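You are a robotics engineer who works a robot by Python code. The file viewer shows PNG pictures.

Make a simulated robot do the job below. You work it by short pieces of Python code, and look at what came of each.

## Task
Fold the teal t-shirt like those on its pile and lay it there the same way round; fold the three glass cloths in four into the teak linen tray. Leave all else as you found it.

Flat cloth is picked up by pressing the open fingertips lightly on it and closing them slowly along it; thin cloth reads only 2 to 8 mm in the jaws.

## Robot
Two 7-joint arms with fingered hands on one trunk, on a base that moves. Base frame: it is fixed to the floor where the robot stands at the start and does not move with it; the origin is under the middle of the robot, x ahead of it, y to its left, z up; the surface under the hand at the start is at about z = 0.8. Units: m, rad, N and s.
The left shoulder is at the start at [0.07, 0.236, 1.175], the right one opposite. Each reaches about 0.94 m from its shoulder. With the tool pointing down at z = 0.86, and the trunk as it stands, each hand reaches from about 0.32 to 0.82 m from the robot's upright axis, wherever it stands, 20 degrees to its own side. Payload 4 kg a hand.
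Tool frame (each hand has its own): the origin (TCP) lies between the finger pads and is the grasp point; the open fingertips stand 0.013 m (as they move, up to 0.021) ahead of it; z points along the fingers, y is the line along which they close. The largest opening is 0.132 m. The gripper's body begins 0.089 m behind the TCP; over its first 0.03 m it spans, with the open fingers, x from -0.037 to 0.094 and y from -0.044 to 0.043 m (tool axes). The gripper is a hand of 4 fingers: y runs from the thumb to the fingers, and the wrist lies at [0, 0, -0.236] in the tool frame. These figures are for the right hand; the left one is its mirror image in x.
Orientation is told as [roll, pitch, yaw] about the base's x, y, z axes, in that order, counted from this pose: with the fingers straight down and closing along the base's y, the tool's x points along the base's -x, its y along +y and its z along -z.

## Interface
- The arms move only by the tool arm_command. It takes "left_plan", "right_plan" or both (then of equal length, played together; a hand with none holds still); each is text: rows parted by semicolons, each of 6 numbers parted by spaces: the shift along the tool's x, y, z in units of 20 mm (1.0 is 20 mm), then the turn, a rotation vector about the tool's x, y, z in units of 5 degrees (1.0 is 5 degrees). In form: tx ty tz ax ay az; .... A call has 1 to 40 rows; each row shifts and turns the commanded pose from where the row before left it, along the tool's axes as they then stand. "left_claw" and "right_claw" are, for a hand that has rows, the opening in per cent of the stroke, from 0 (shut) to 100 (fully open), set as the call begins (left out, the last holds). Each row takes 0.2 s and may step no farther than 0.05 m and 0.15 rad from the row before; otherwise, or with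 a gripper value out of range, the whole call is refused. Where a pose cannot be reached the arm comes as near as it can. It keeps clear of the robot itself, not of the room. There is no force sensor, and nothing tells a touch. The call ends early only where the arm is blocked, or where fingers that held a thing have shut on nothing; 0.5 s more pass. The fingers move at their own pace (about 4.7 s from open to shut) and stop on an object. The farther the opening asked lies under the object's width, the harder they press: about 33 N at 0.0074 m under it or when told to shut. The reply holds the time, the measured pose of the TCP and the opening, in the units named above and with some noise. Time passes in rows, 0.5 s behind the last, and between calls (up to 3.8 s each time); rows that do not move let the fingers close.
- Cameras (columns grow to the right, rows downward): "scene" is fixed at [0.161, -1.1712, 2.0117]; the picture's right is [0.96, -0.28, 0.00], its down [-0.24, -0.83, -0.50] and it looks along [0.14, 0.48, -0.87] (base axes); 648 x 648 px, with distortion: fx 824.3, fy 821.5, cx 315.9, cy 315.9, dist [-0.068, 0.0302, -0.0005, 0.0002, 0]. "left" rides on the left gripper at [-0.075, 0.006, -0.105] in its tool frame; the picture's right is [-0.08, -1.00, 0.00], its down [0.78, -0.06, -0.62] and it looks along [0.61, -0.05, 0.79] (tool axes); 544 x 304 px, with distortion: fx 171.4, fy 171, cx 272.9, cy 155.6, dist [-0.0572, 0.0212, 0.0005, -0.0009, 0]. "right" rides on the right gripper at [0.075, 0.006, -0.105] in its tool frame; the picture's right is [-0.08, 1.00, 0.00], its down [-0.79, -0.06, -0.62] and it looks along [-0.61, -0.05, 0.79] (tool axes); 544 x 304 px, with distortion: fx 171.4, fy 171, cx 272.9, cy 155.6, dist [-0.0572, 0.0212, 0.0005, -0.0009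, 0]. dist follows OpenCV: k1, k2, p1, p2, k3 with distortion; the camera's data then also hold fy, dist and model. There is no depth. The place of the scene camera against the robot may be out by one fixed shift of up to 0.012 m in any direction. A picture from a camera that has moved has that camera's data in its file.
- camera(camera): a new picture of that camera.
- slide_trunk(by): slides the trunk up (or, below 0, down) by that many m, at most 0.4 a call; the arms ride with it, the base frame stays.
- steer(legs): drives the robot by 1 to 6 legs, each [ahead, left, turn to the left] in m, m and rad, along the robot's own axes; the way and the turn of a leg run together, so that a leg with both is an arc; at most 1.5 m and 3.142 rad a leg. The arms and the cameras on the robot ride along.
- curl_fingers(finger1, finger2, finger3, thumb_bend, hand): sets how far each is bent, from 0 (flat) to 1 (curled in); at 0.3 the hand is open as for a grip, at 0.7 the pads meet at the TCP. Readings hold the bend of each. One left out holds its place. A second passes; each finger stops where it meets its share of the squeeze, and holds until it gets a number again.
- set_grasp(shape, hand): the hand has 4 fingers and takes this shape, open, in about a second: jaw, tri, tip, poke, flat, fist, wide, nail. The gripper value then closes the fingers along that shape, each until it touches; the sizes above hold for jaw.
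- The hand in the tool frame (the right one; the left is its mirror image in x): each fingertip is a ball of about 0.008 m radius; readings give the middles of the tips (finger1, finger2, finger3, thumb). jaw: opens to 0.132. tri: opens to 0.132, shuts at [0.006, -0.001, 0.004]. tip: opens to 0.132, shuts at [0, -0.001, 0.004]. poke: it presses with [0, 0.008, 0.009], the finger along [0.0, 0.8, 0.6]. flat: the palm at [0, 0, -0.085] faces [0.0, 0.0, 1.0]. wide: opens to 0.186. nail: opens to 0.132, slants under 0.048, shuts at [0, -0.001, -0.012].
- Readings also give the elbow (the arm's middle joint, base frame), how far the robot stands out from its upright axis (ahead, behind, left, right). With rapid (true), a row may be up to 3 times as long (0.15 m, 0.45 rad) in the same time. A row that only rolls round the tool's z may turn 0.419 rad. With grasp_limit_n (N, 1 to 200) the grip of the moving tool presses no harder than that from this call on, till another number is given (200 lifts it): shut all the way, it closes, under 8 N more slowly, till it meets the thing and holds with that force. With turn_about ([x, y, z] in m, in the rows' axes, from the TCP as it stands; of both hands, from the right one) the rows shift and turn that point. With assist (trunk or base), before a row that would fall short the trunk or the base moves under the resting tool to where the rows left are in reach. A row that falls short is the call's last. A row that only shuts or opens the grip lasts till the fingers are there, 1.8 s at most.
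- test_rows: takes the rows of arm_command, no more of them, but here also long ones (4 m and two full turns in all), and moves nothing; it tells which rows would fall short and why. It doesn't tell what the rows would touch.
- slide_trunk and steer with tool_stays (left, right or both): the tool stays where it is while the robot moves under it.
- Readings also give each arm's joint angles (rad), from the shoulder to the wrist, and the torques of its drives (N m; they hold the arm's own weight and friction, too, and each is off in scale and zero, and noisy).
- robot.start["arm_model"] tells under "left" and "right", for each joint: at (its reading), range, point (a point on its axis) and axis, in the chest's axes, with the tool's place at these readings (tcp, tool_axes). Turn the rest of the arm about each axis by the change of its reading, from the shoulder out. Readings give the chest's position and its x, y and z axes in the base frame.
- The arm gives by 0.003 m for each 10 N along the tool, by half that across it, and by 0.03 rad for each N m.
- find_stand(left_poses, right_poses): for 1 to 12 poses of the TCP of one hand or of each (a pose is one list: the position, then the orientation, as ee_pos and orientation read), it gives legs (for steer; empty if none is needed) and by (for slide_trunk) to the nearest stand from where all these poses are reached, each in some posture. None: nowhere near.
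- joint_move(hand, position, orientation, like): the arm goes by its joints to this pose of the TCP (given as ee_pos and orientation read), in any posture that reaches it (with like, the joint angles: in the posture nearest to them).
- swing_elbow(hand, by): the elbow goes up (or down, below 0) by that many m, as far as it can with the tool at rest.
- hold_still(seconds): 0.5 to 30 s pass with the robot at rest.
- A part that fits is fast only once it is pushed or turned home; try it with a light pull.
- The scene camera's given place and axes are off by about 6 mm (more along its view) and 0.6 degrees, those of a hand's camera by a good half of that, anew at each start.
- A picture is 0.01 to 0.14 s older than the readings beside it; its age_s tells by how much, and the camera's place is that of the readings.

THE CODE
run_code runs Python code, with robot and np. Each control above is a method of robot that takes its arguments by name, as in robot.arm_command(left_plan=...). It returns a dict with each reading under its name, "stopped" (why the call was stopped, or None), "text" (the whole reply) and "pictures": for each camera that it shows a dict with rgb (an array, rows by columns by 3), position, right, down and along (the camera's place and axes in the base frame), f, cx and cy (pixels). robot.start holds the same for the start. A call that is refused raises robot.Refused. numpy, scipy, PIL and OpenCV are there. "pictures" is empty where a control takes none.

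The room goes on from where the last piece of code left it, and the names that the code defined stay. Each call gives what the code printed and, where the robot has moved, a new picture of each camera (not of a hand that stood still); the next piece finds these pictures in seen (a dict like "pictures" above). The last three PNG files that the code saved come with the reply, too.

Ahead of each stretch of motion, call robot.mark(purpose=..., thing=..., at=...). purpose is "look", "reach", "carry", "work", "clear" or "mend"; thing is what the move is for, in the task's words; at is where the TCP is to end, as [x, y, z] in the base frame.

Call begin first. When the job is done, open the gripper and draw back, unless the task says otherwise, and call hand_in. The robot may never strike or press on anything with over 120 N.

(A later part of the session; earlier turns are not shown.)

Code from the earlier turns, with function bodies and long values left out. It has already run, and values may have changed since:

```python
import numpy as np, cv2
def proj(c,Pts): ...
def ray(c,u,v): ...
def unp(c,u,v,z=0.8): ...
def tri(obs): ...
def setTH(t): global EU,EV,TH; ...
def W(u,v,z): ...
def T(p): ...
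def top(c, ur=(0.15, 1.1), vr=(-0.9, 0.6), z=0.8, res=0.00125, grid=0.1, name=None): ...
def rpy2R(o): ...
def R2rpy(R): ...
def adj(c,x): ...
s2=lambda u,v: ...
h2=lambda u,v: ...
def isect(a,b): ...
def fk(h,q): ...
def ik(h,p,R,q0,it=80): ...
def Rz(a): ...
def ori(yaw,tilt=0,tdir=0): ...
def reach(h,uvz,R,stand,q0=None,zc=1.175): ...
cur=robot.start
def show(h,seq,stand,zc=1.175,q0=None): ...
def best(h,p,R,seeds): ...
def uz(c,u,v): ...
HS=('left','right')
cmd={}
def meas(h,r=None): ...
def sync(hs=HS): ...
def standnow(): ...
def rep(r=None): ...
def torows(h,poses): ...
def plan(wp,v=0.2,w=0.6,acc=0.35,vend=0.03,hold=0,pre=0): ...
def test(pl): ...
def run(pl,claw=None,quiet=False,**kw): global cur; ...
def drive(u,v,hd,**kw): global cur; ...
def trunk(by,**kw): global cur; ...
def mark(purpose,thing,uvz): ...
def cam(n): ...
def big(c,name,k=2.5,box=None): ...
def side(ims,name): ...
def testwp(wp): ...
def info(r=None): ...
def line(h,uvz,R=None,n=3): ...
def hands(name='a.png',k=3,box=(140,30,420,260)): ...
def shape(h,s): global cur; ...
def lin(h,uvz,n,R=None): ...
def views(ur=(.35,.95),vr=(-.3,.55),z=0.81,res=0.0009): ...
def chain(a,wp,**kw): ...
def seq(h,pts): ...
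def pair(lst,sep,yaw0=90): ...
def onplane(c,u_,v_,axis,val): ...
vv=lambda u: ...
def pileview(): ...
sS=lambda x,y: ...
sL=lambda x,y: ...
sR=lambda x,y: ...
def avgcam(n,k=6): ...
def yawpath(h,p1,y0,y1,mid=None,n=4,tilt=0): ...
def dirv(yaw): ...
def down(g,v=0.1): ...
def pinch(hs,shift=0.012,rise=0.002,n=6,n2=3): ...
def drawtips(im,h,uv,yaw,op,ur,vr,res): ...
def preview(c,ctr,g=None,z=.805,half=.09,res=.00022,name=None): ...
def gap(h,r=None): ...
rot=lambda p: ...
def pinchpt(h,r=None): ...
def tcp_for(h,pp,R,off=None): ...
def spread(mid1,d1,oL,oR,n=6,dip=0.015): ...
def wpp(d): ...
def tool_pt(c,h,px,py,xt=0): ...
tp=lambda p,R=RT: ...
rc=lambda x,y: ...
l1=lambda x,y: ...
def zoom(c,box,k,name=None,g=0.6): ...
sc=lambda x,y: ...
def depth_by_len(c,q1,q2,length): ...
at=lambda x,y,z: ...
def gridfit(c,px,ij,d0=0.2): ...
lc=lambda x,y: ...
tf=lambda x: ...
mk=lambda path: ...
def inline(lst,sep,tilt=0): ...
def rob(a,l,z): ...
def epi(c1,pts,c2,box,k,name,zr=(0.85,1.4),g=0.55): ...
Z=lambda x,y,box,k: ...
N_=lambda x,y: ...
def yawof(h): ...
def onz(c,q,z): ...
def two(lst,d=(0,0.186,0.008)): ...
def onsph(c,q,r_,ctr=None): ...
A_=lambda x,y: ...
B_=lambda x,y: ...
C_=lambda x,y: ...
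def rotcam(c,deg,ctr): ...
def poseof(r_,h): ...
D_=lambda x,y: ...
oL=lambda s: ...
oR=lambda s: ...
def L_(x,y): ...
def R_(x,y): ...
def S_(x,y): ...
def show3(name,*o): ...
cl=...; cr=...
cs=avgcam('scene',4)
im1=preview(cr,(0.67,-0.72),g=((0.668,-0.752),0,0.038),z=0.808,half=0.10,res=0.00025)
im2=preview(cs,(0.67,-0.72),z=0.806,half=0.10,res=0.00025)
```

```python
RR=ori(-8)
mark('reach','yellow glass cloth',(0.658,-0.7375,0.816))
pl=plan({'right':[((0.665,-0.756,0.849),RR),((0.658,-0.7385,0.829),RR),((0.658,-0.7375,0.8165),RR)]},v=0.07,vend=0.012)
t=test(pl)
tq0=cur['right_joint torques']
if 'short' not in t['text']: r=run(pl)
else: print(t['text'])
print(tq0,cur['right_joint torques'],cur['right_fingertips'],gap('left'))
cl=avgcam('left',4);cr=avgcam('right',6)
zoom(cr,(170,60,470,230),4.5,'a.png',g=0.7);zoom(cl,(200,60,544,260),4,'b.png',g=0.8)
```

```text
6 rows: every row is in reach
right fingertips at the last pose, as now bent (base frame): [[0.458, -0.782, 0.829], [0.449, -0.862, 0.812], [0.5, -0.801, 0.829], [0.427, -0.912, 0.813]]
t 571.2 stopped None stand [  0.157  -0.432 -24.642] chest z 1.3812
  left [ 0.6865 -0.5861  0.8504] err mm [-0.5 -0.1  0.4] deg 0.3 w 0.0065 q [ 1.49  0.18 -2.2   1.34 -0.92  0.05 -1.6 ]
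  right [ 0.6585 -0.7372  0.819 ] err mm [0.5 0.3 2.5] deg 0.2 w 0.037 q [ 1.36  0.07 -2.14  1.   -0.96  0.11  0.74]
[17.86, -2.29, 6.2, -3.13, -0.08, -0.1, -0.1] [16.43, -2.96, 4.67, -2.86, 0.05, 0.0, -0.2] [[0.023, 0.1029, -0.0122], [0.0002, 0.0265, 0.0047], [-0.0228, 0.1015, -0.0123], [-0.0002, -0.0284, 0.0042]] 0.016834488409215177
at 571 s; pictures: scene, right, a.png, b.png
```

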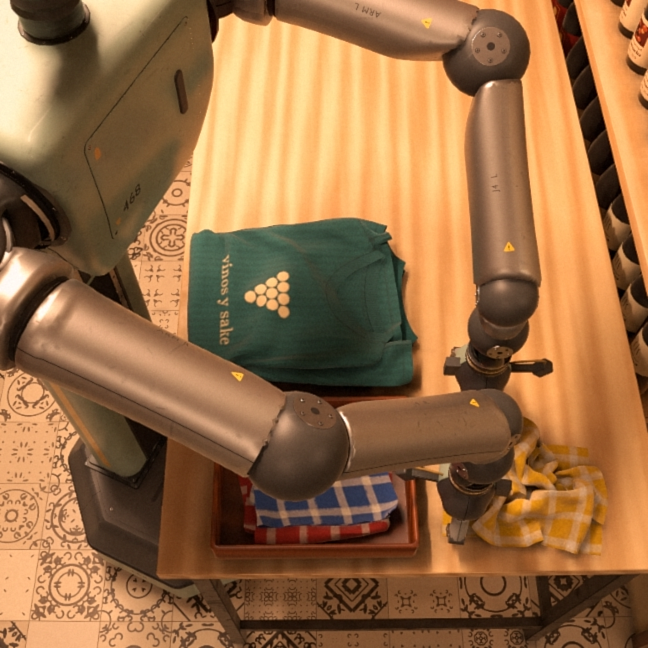

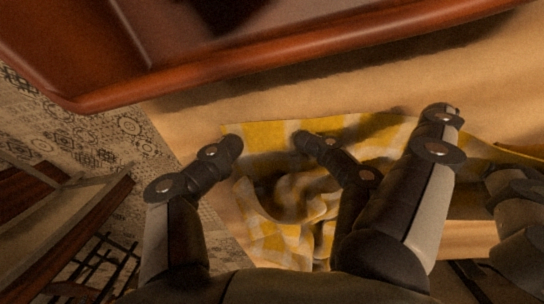

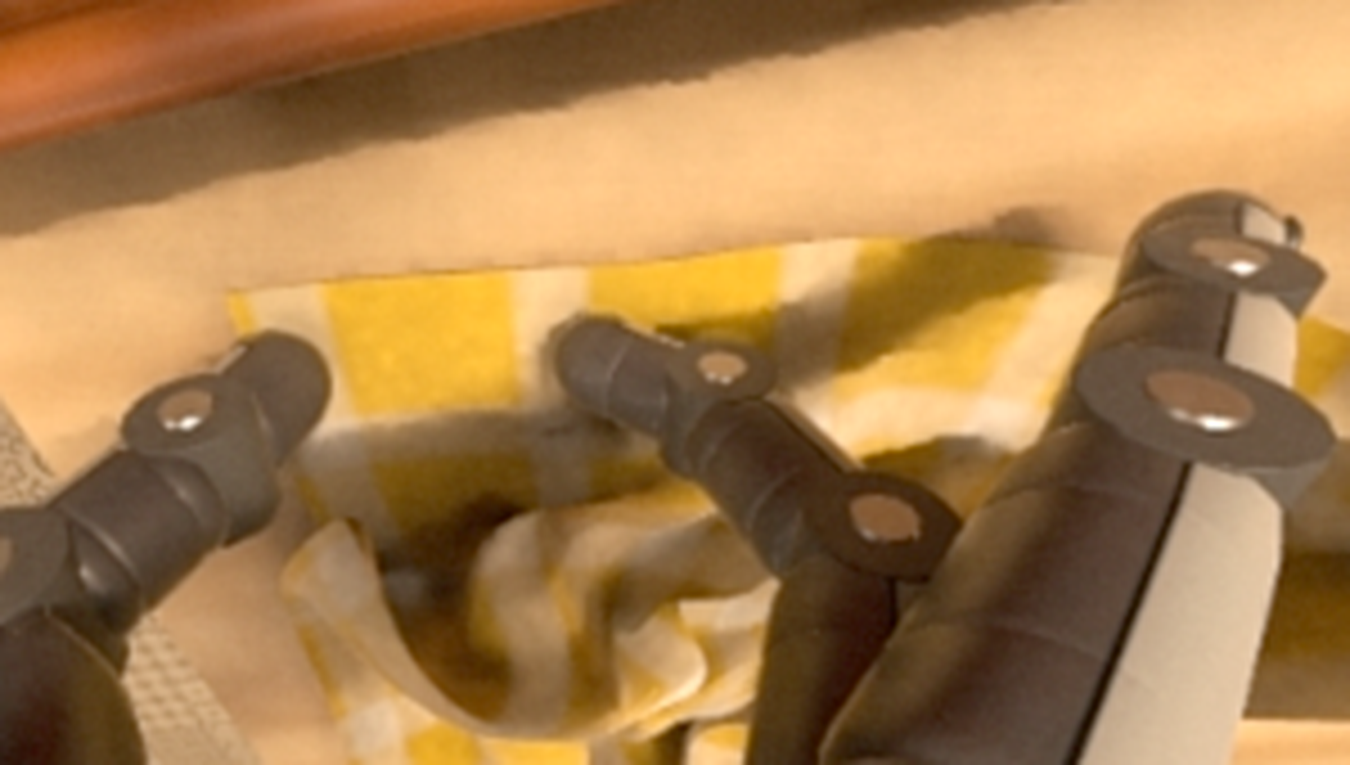

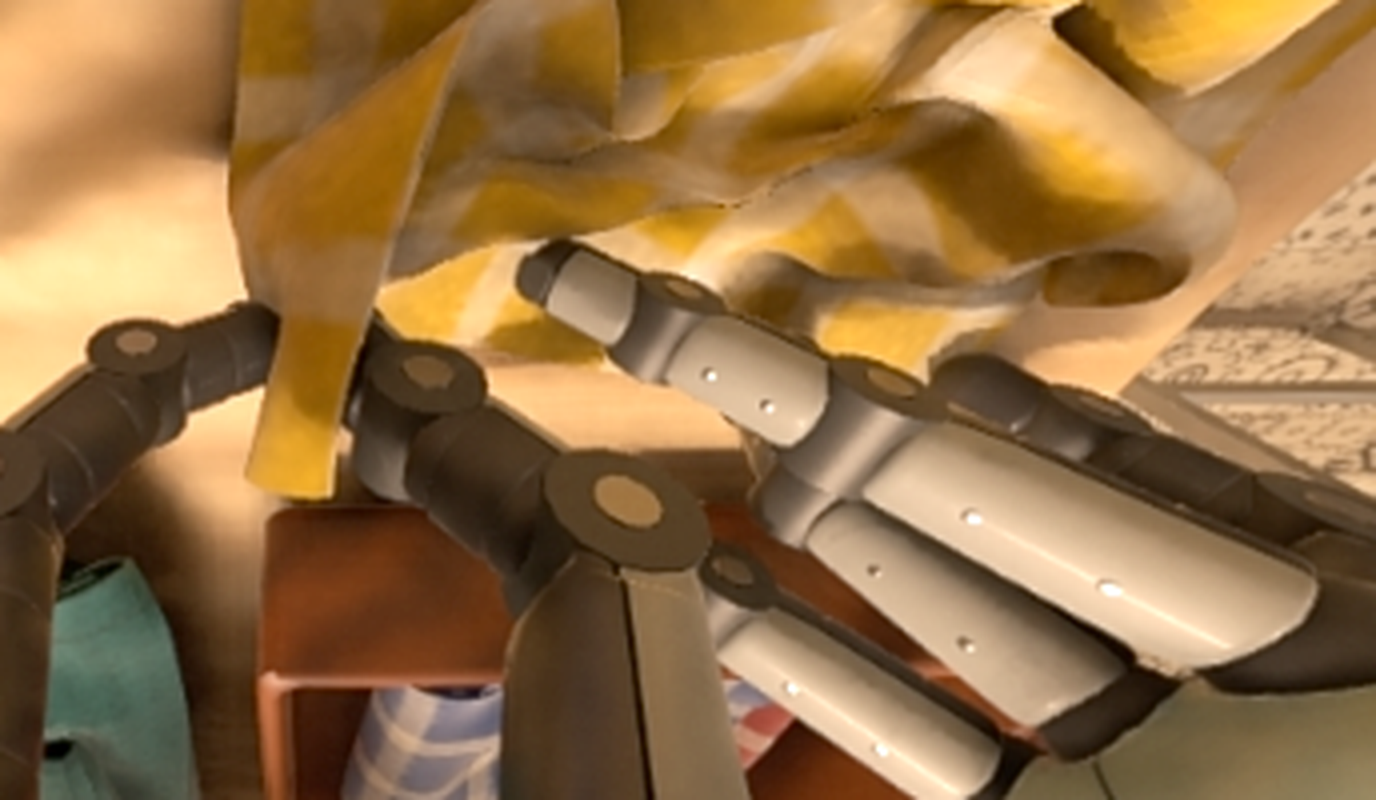

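```python
mark('work','yellow glass cloth',(0.6595,-0.727,0.8155))
pl={'right':seq('right',[((0.6593,-0.729,0.8155),4),((0.6595,-0.727,0.8155),1)]),
    'left':seq('left',[((0.686,-0.589,0.850),5)])}
r=run(pl,claw={'right':0.017},grasp_limit_n=15)
print(cur['right_fingertips'],gap('right'),gap('left'))
cl=avgcam('left',4);cr=avgcam('right',6)
zoom(cr,(170,60,470,230),4.5,'a.png',g=0.7)
```

```text
t 572.7 stopped None stand [  0.157  -0.432 -24.642] chest z 1.3811
  left [ 0.6856 -0.5893  0.8505] err mm [-0.4 -0.3  0.5] deg 0.3 w 0.0065 q [ 1.49  0.18 -2.2   1.33 -0.92  0.05 -1.6 ]
  right [ 0.66   -0.7271  0.8166] err mm [ 0.5 -0.1  1.1] deg 0.1 w 0.0135 q [ 1.35  0.05 -2.13  0.98 -0.96  0.11  0.74]
[[0.0229, 0.0935, -0.0037], [-0.0005, 0.0057, 0.0006], [-0.0236, 0.0936, -0.0036], [-0.0007, -0.0115, 0.0012]] 0.01721162397916013 0.016834488409215177
at 573 s; pictures: scene, right, a.png
```

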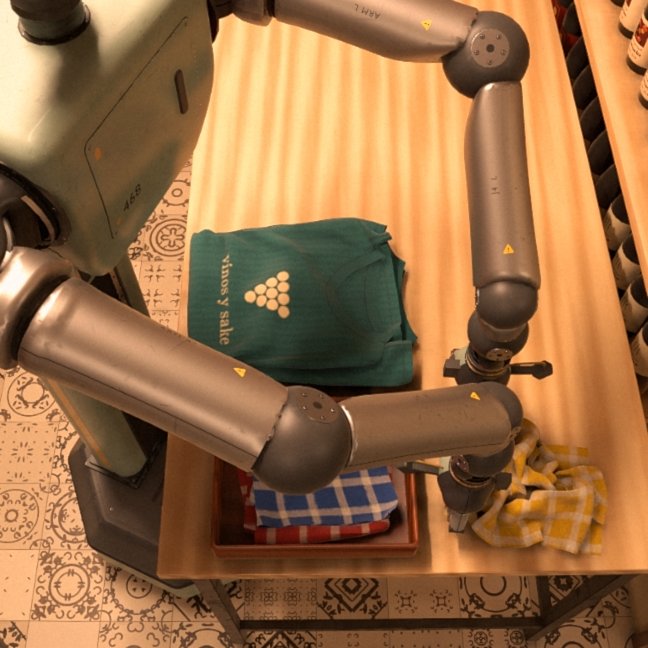

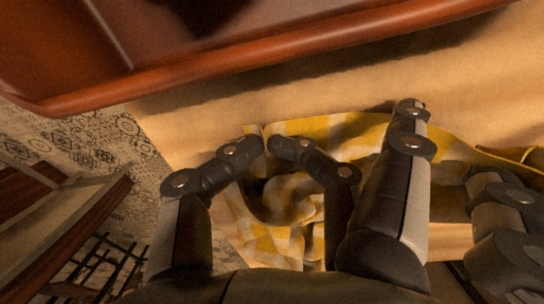

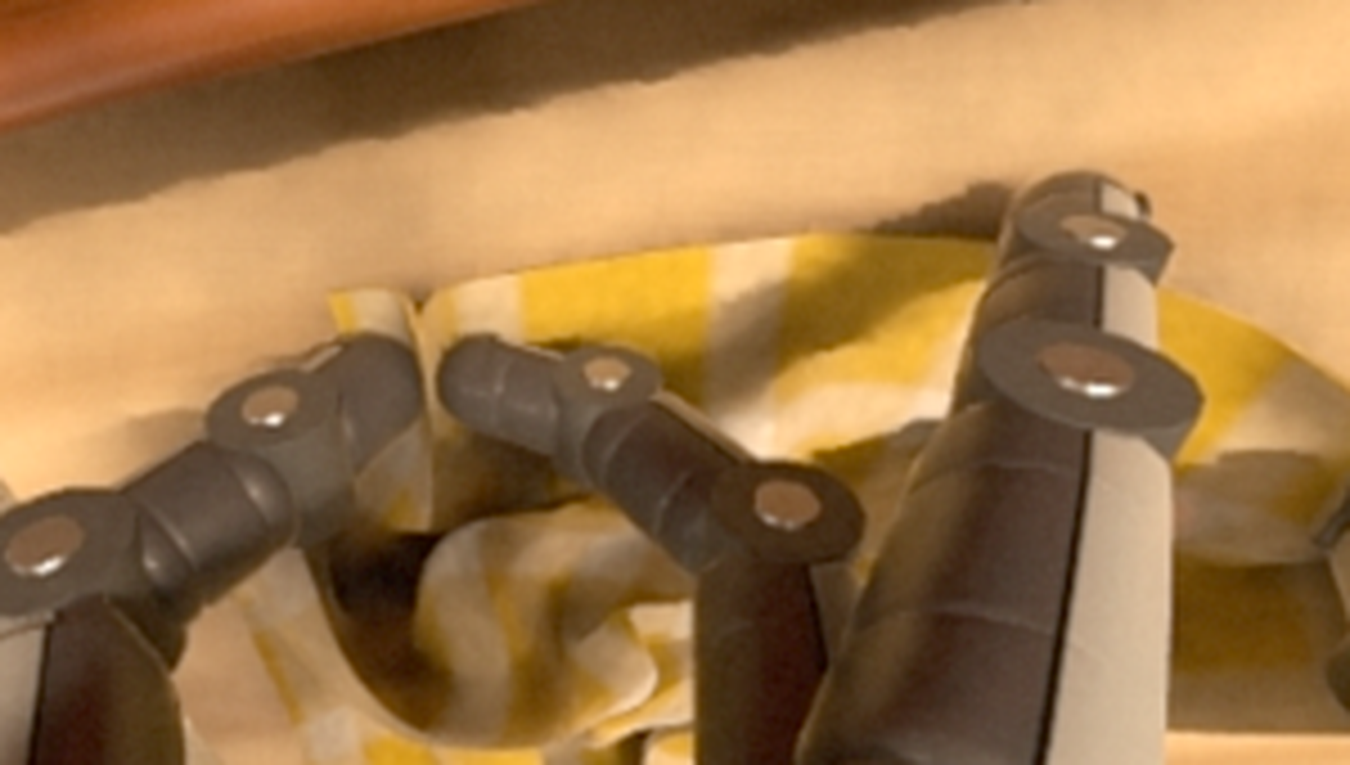

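```python
r=run({'right':seq('right',[((0.6595,-0.727,0.8185),3)])},claw={'right':0},grasp_limit_n=15,quiet=True)
print(gap('right'),gap('left'),cur['right_fingertips'])
def pairwp(lst):
    "lst of (u,v,z,yaw,sep,dz): line between the pinches at azimuth yaw+90"
    d={'left':[],'right':[]}
    for u,v,z,yw,sep,dz in lst:
        e=np.r_[np.cos(np.radians(yw+90)),np.sin(np.radians(yw+90)),0]*sep/2+[0,0,dz/2]
        d['left'].append((np.array([u,v,z])+e,ori(yw)));d['right'].append((np.array([u,v,z])-e,ori(yw)))
    return wpp(d)
for h in HS: print(h,T(cmd[h][0]+cmd[h][1]@pinchpt(h)).round(4))
hd=standnow()[2]
for a_ in (0.42,0.46):
    m=rob(a_,0.065,1.335)
    wp=pairwp([(0.676,-0.660,0.875,-10,0.148,0.018),(0.69,-0.655,1.0,-12,0.152,0.006),(0.685,-0.64,1.20,-17,0.154,0.0),(0.64,-0.60,1.305,-22,0.154,0.0),(m[0],m[1],m[2],hd,0.154,0.0)])
    pl=plan(wp,v=0.2);t=test(pl);print(a_,m,t['text'][:300])
st=(0.117,-0.09,0)
show('left',[((0.54,0.052,1.337),(0,0,0)),((0.478,0.052,1.21),(0,0,0)),((0.545,0.052,1.152),(0,0,0)),((0.765,0.052,0.95),(0,0,0)),((0.556,0.052,0.83),(0,0,0))],st,1.382)
show('right',[((0.54,-0.102,1.337),(0,0,0)),((0.478,-0.102,1.21),(0,0,0)),((0.545,-0.102,1.152),(0,0,0)),((0.765,-0.102,0.95),(0,0,0)),((0.556,-0.102,0.83),(0,0,0))],st,1.382)
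```

```text
0.01645904006921424 0.016834488409215177 [[0.0225, 0.0794, 0.0033], [0.0, 0.0069, 0.003], [-0.0227, 0.0781, 0.004], [0.0005, -0.0095, 0.0017]]
left [ 0.6863 -0.5914  0.8473]
right [ 0.6591 -0.7283  0.8162]
19 rows: every row is in reach
left fingertips at the last pose, as now bent (base frame): [[0.518, -0.572, 1.334], [0.454, -0.612, 1.335], [0.483, -0.542, 1.333], [0.443, -0.625, 1.336]]
right fingertips at the last pose, as now bent (base frame): [[0.385, -0.661, 1.335], [0.355, -0.732, 1.335], [0.419, -0.692, 1.334], [0.344, -0.745, 1.336]]
0.42 (np.float64(0.5661491296327821), np.float64(-0.5485298687457615), 1.335) every row is in reach
left fingertips at the last pose, as now bent (base frame): [[0.518, -0.572, 1.334], [0.454, -0.612, 1.335], [0.483, -0.542, 1.333], [0.443, -0.625, 1.336]]
right fingertips at the last pose, as now bent (base frame): [[0.385, -0.661, 1.335], [0.355, -0.732, 1.335], [0.419, -0.
18 rows: every row is in reach
left fingertips at the last pose, as now bent (base frame): [[0.548, -0.597, 1.334], [0.484, -0.638, 1.335], [0.513, -0.568, 1.334], [0.473, -0.651, 1.336]]
right fingertips at the last pose, as now bent (base frame): [[0.415, -0.687, 1.335], [0.386, -0.758, 1.335], [0.449, -0.718, 1.334], [0.375, -0.771, 1.336]]
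0.46 (np.float64(0.6025062260515048), np.float64(-0.5652080443054469), 1.335) every row is in reach
left fingertips at the last pose, as now bent (base frame): [[0.548, -0.597, 1.334], [0.484, -0.638, 1.335], [0.513, -0.568, 1.334], [0.473, -0.651, 1.336]]
right fingertips at the last pose, as now bent (base frame): [[0.415, -0.687, 1.335], [0.386, -0.758, 1.335], [0.449, -0.
l (0.54, 0.052, 1.337) (0, 0, 0) err 0.000 [ 2.52  0.54 -1.92  1.97 -1.44  0.8  -1.8 ] elb [0.37 0.3  1.63]
l (0.478, 0.052, 1.21) (0, 0, 0) err 0.000 [ 2.32  0.65 -1.89  2.37 -1.25  0.52 -1.43] elb [0.41 0.33 1.58]
l (0.545, 0.052, 1.152) (0, 0, 0) err 0.000 [ 2.16  0.58 -2.02  2.16 -1.21  0.35 -1.61] elb [0.44 0.31 1.54]
l (0.765, 0.052, 0.95) (0, 0, 0) err 0.000 [ 1.64  0.15 -2.29  1.01 -0.98  0.42 -2.18] elb [0.53 0.17 1.39]
l (0.556, 0.052, 0.83) (0, 0, 0) err 0.000 [ 1.47  0.4  -2.27  1.71 -0.85 -0.18 -1.87] elb [0.51 0.26 1.33]
r (0.54, -0.102, 1.337) (0, 0, 0) err 0.000 [ 2.39  0.23 -1.75  1.76 -1.44  0.79  1.52] elb [ 0.42 -0.37  1.63]
r (0.478, -0.102, 1.21) (0, 0, 0) err 0.000 [ 2.16  0.27 -1.7   2.14 -1.28  0.5   1.91] elb [ 0.47 -0.39  1.57]
r (0.545, -0.102, 1.152) (0, 0, 0) err 0.000 [ 2.05  0.23 -1.86  1.95 -1.24  0.37  1.71] elb [ 0.49 -0.38  1.54]
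r (0.765, -0.102, 0.95) (0, 0, 0) err 0.000 [ 1.57 -0.19 -2.33  0.69 -1.02  0.56  1.05] elb [ 0.52 -0.24  1.36]
r (0.556, -0.102, 0.83) (0, 0, 0) err 0.000 [ 1.41  0.08 -2.17  1.51 -0.95 -0.12  1.43] elb [ 0.52 -0.33  1.31]
at 575 s; pictures: scene, right
```

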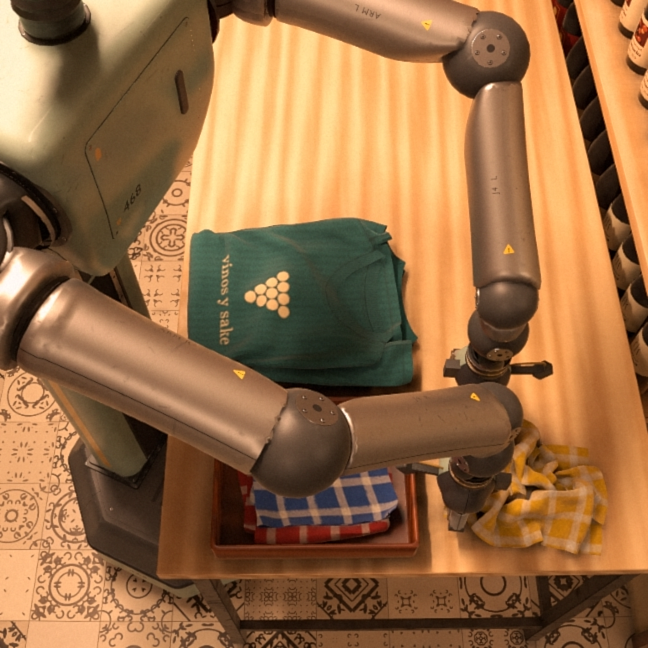

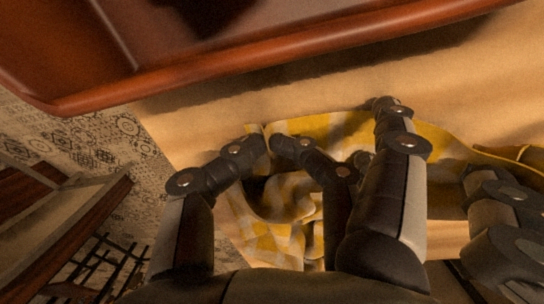

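```python
m=rob(0.44,0.07,1.335)
wp=pairwp([(0.676,-0.660,0.875,-10,0.146,0.018),(0.69,-0.655,1.0,-12,0.148,0.006),(0.685,-0.64,1.20,-17,0.149,0.0),(0.645,-0.60,1.305,-22,0.15,0.0),(m[0],m[1],m[2],hd,0.15,0.0)])
pl=plan(wp,v=0.18);t=test(pl)
mark('work','yellow glass cloth',m)
if 'short' not in t['text']: r=run(pl)
print(gap('left'),gap('right'))
cs=avgcam('scene',3);cl=avgcam('left',4);cr=avgcam('right',6)
zoom(cr,(100,0,544,260),3,'a.png',g=0.7);zoom(cl,(100,0,544,260),3,'b.png',g=0.7)
```

```text
20 rows: every row is in reach
left fingertips at the last pose, as now bent (base frame): [[0.535, -0.582, 1.334], [0.471, -0.623, 1.335], [0.499, -0.553, 1.334], [0.46, -0.636, 1.336]]
right fingertips at the last pose, as now bent (base frame): [[0.404, -0.668, 1.335], [0.375, -0.739, 1.335], [0.438, -0.7, 1.334], [0.364, -0.752, 1.336]]
t 580.0 stopped None stand [  0.157  -0.432 -24.642] chest z 1.382
  left [ 0.6156 -0.4805  1.3378] err mm [-2.6  1.3  0.1] deg 0.2 w 0.0065 q [ 2.65  0.5  -2.09  1.98 -1.28  0.86 -1.78]
  right [ 0.554  -0.6194  1.3384] err mm [-1.9 -0.   1. ] deg 0.2 w 0.0065 q [ 2.55  0.18 -1.94  1.77 -1.19  0.9   1.59]
0.01661114083980989 0.01645904006921424
at 581 s; pictures: scene, right, left, a.png, b.png
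```

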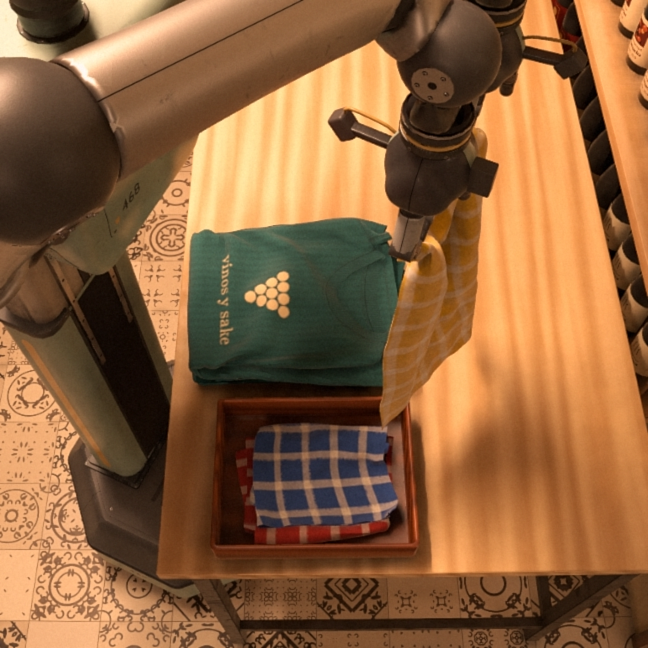

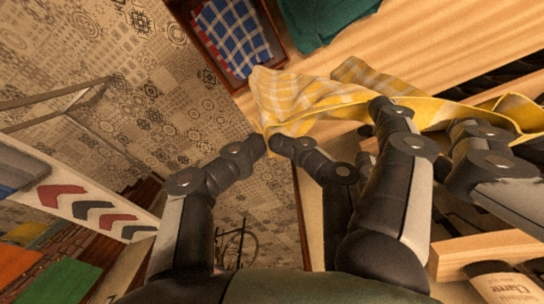

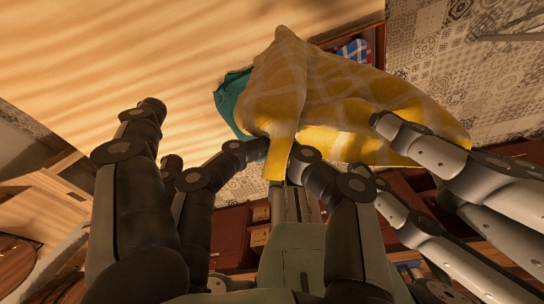

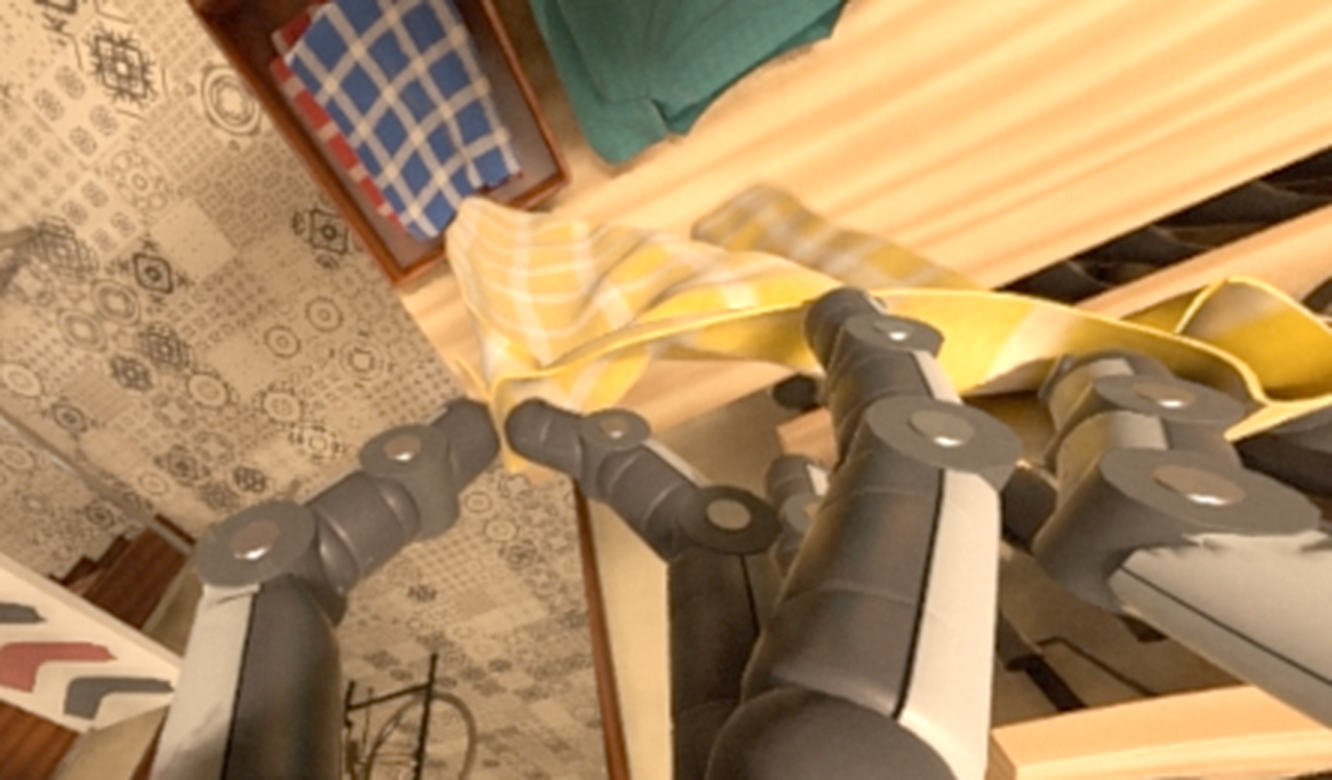

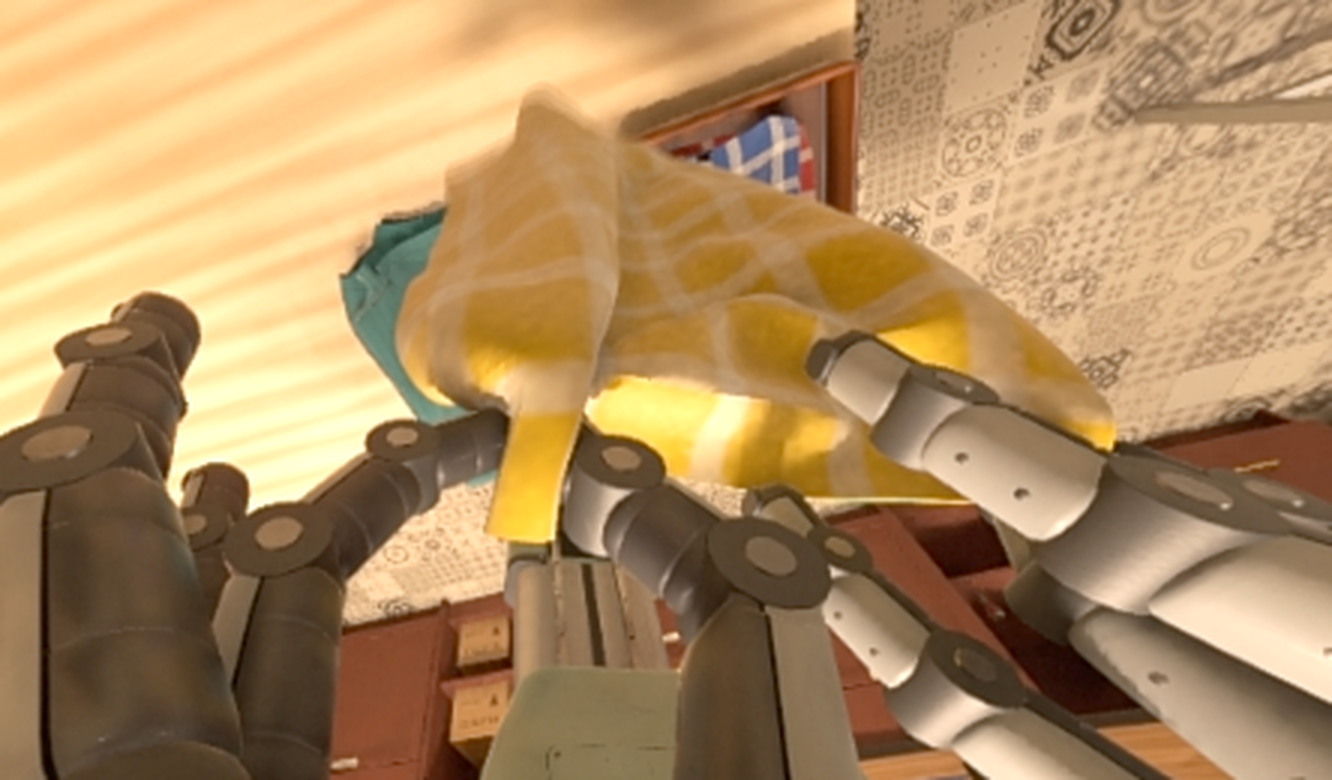

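```python
cs=avgcam('scene',4);cr=avgcam('right',6);cl=avgcam('left',4)
b1=(360,110,520,440);b2=(235,40,445,150)
side([zoom(cs,b1,3.2,g=0.8),zoom(cr,b2,5,g=0.8)],'a.png')
show3('FR',(cs,383,425),(cr,*Z(465,203,(100,0),3)))
top(cs,ur=(0.27,0.64),vr=(-0.83,-0.55),z=0.85,res=0.0004,grid=0.02,name='b.png')
```

```text
FR [ 0.5429 -0.6648  0.9714] [1.1 1.1]
at 585 s; pictures: a.png, b.png
```

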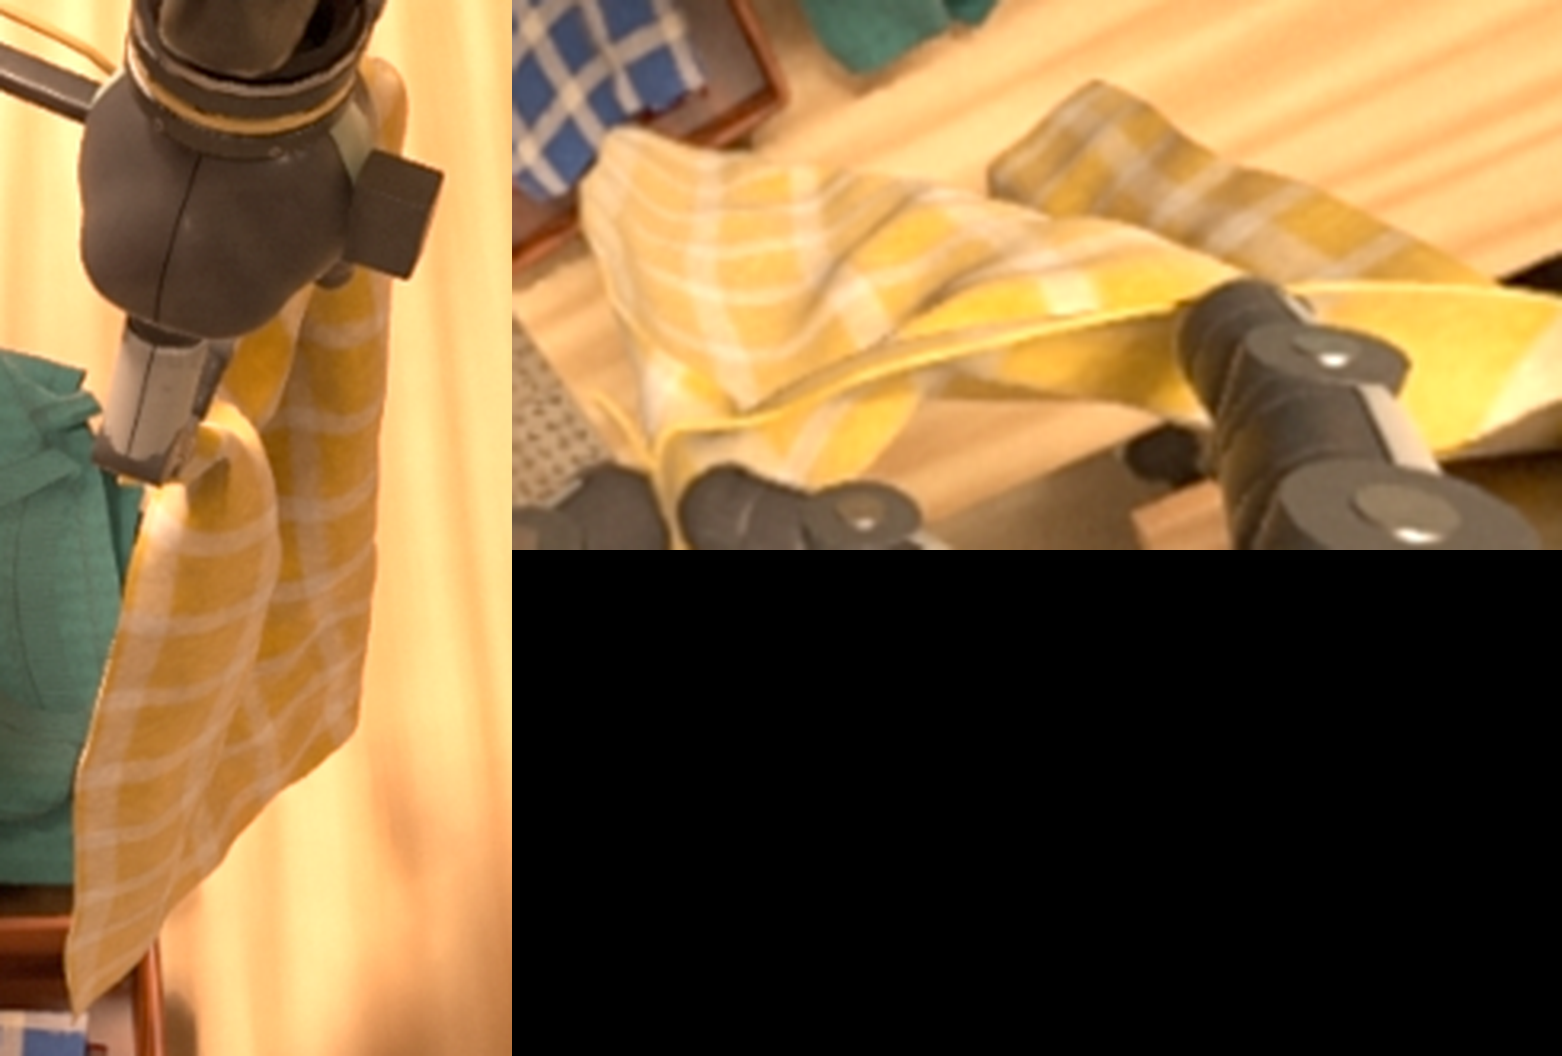

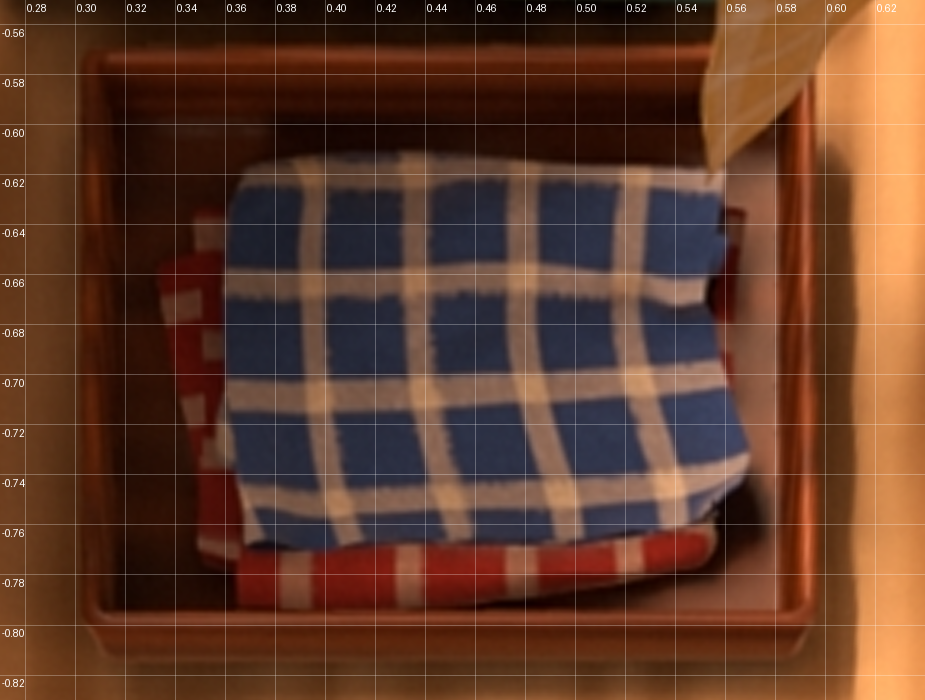

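```python
mark('carry','yellow glass cloth',(0.557,-0.02,1.335))
r=drive(0.117,-0.09,0)
print(gap('left'),gap('right'))
cs=avgcam('scene',3);cr=avgcam('right',5);cl=avgcam('left',3)
zoom(cr,(100,0,544,260),3,'a.png',g=0.7);zoom(cl,(100,0,544,260),3,'b.png',g=0.7);zoom(cs,(280,0,560,260),4,'c.png',g=0.9)
```

```text
t 587.4 stopped None stand [ 0.12  -0.096 -0.578] chest z 1.3818
  left [0.5541 0.0534 1.3382] err mm [0. 0. 0.] deg 0.0 w 0.0065 q [ 2.65  0.5  -2.09  1.98 -1.28  0.86 -1.78]
  right [ 0.5548 -0.0983  1.3386] err mm [0. 0. 0.] deg 0.0 w 0.0065 q [ 2.55  0.18 -1.94  1.77 -1.19  0.9   1.59]
0.01661114083980989 0.01645904006921424
at 588 s; pictures: scene, right, left, a.png, b.png, c.png
```

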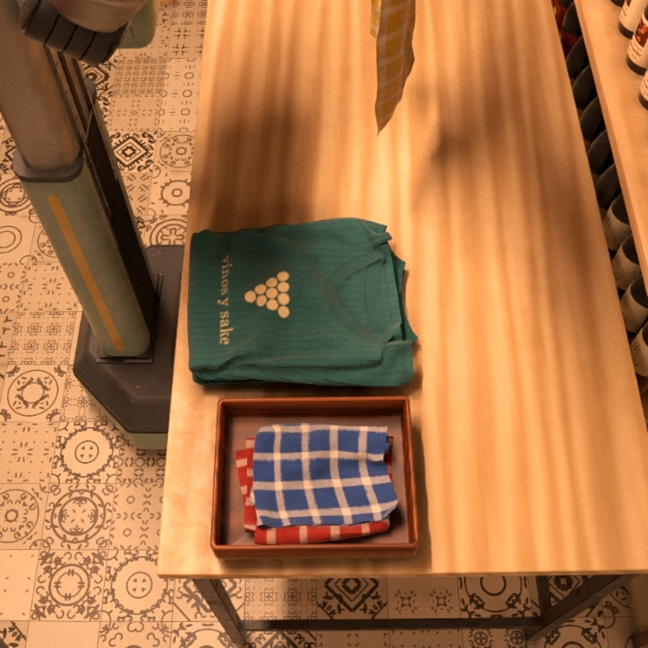

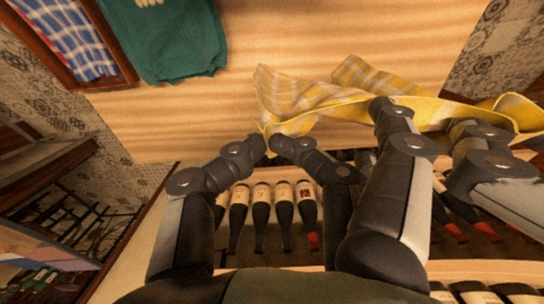

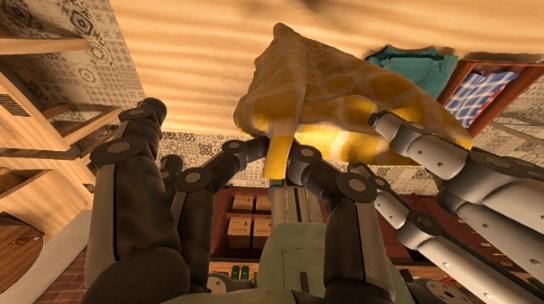

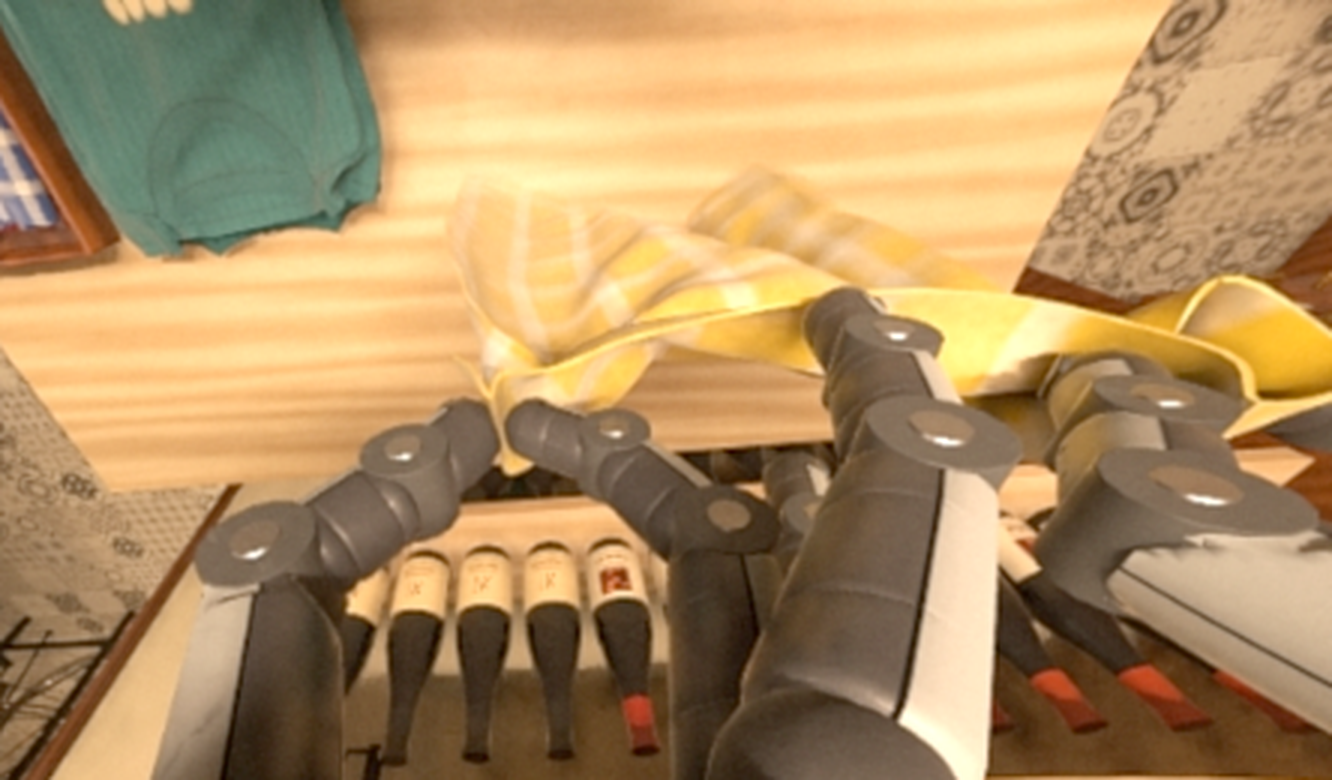

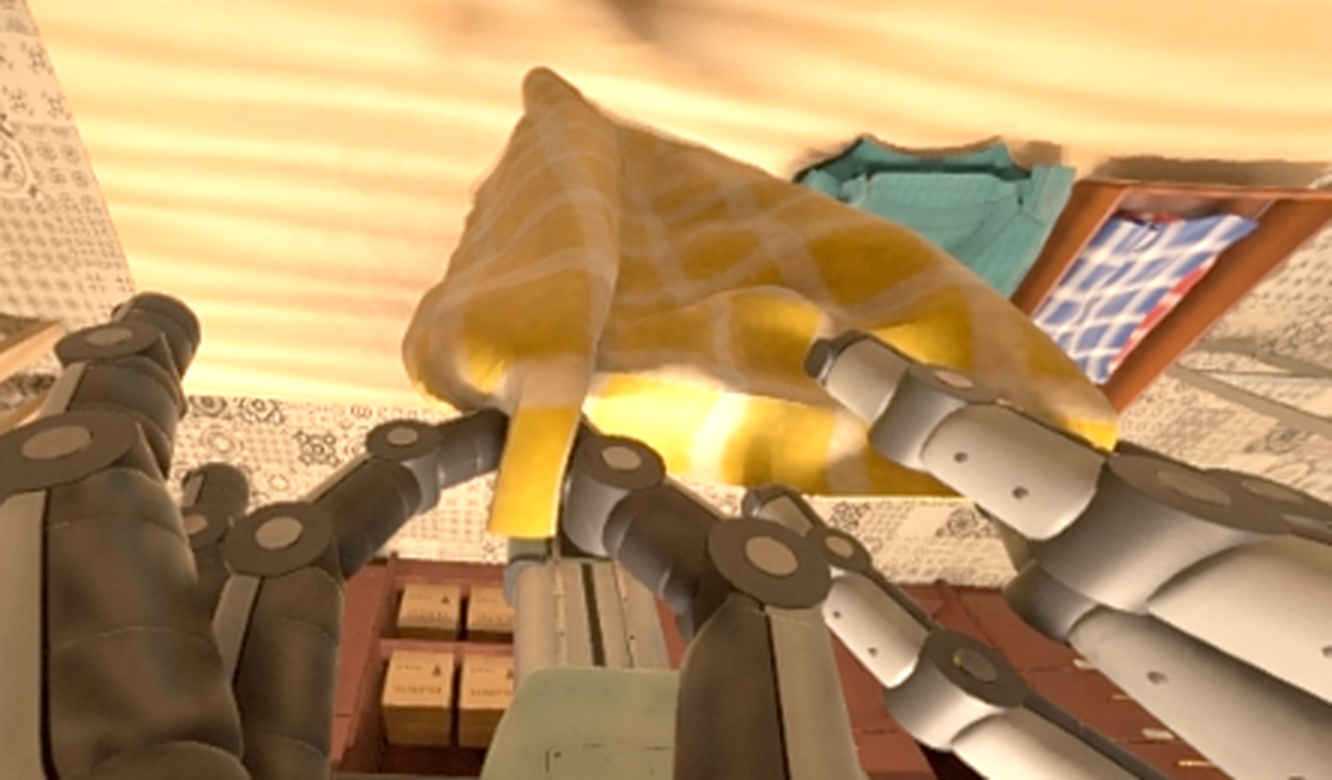

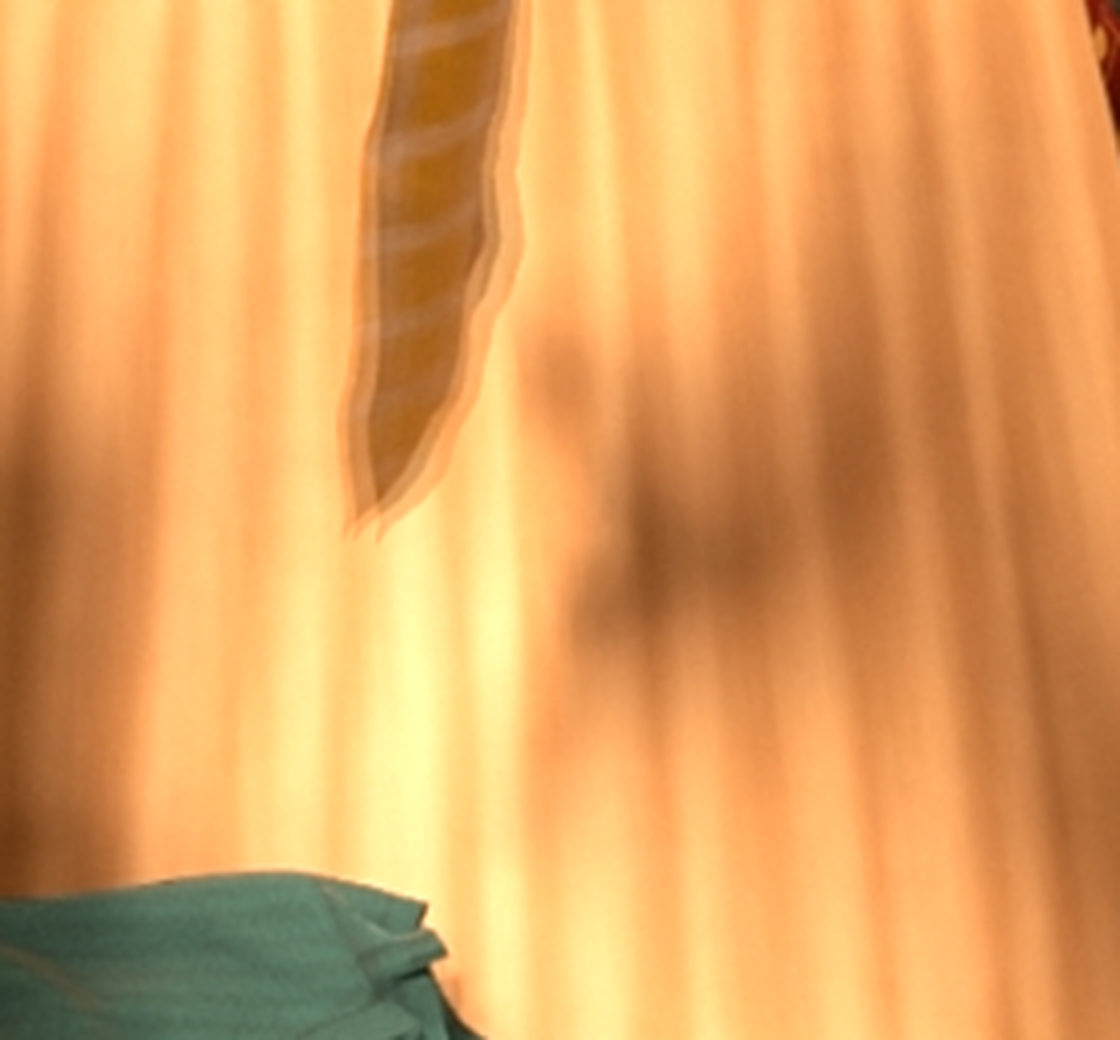

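```python
cs=avgcam('scene',2);cr=avgcam('right',8);cl=avgcam('left',3)
ims=[top(c,ur=(0.44,0.72),vr=(-0.2,0.2),z=0.93,res=0.0005,grid=0.02) for c in (cr,cl,cs)]
side(ims,'a.png')
zoom(cr,(300,40,544,150),6,'b.png',g=0.9)
zoom(cr,(470,70,544,160),10,'c.png',g=0.8)
```

```text
at 591 s; pictures: a.png, b.png, c.png
```

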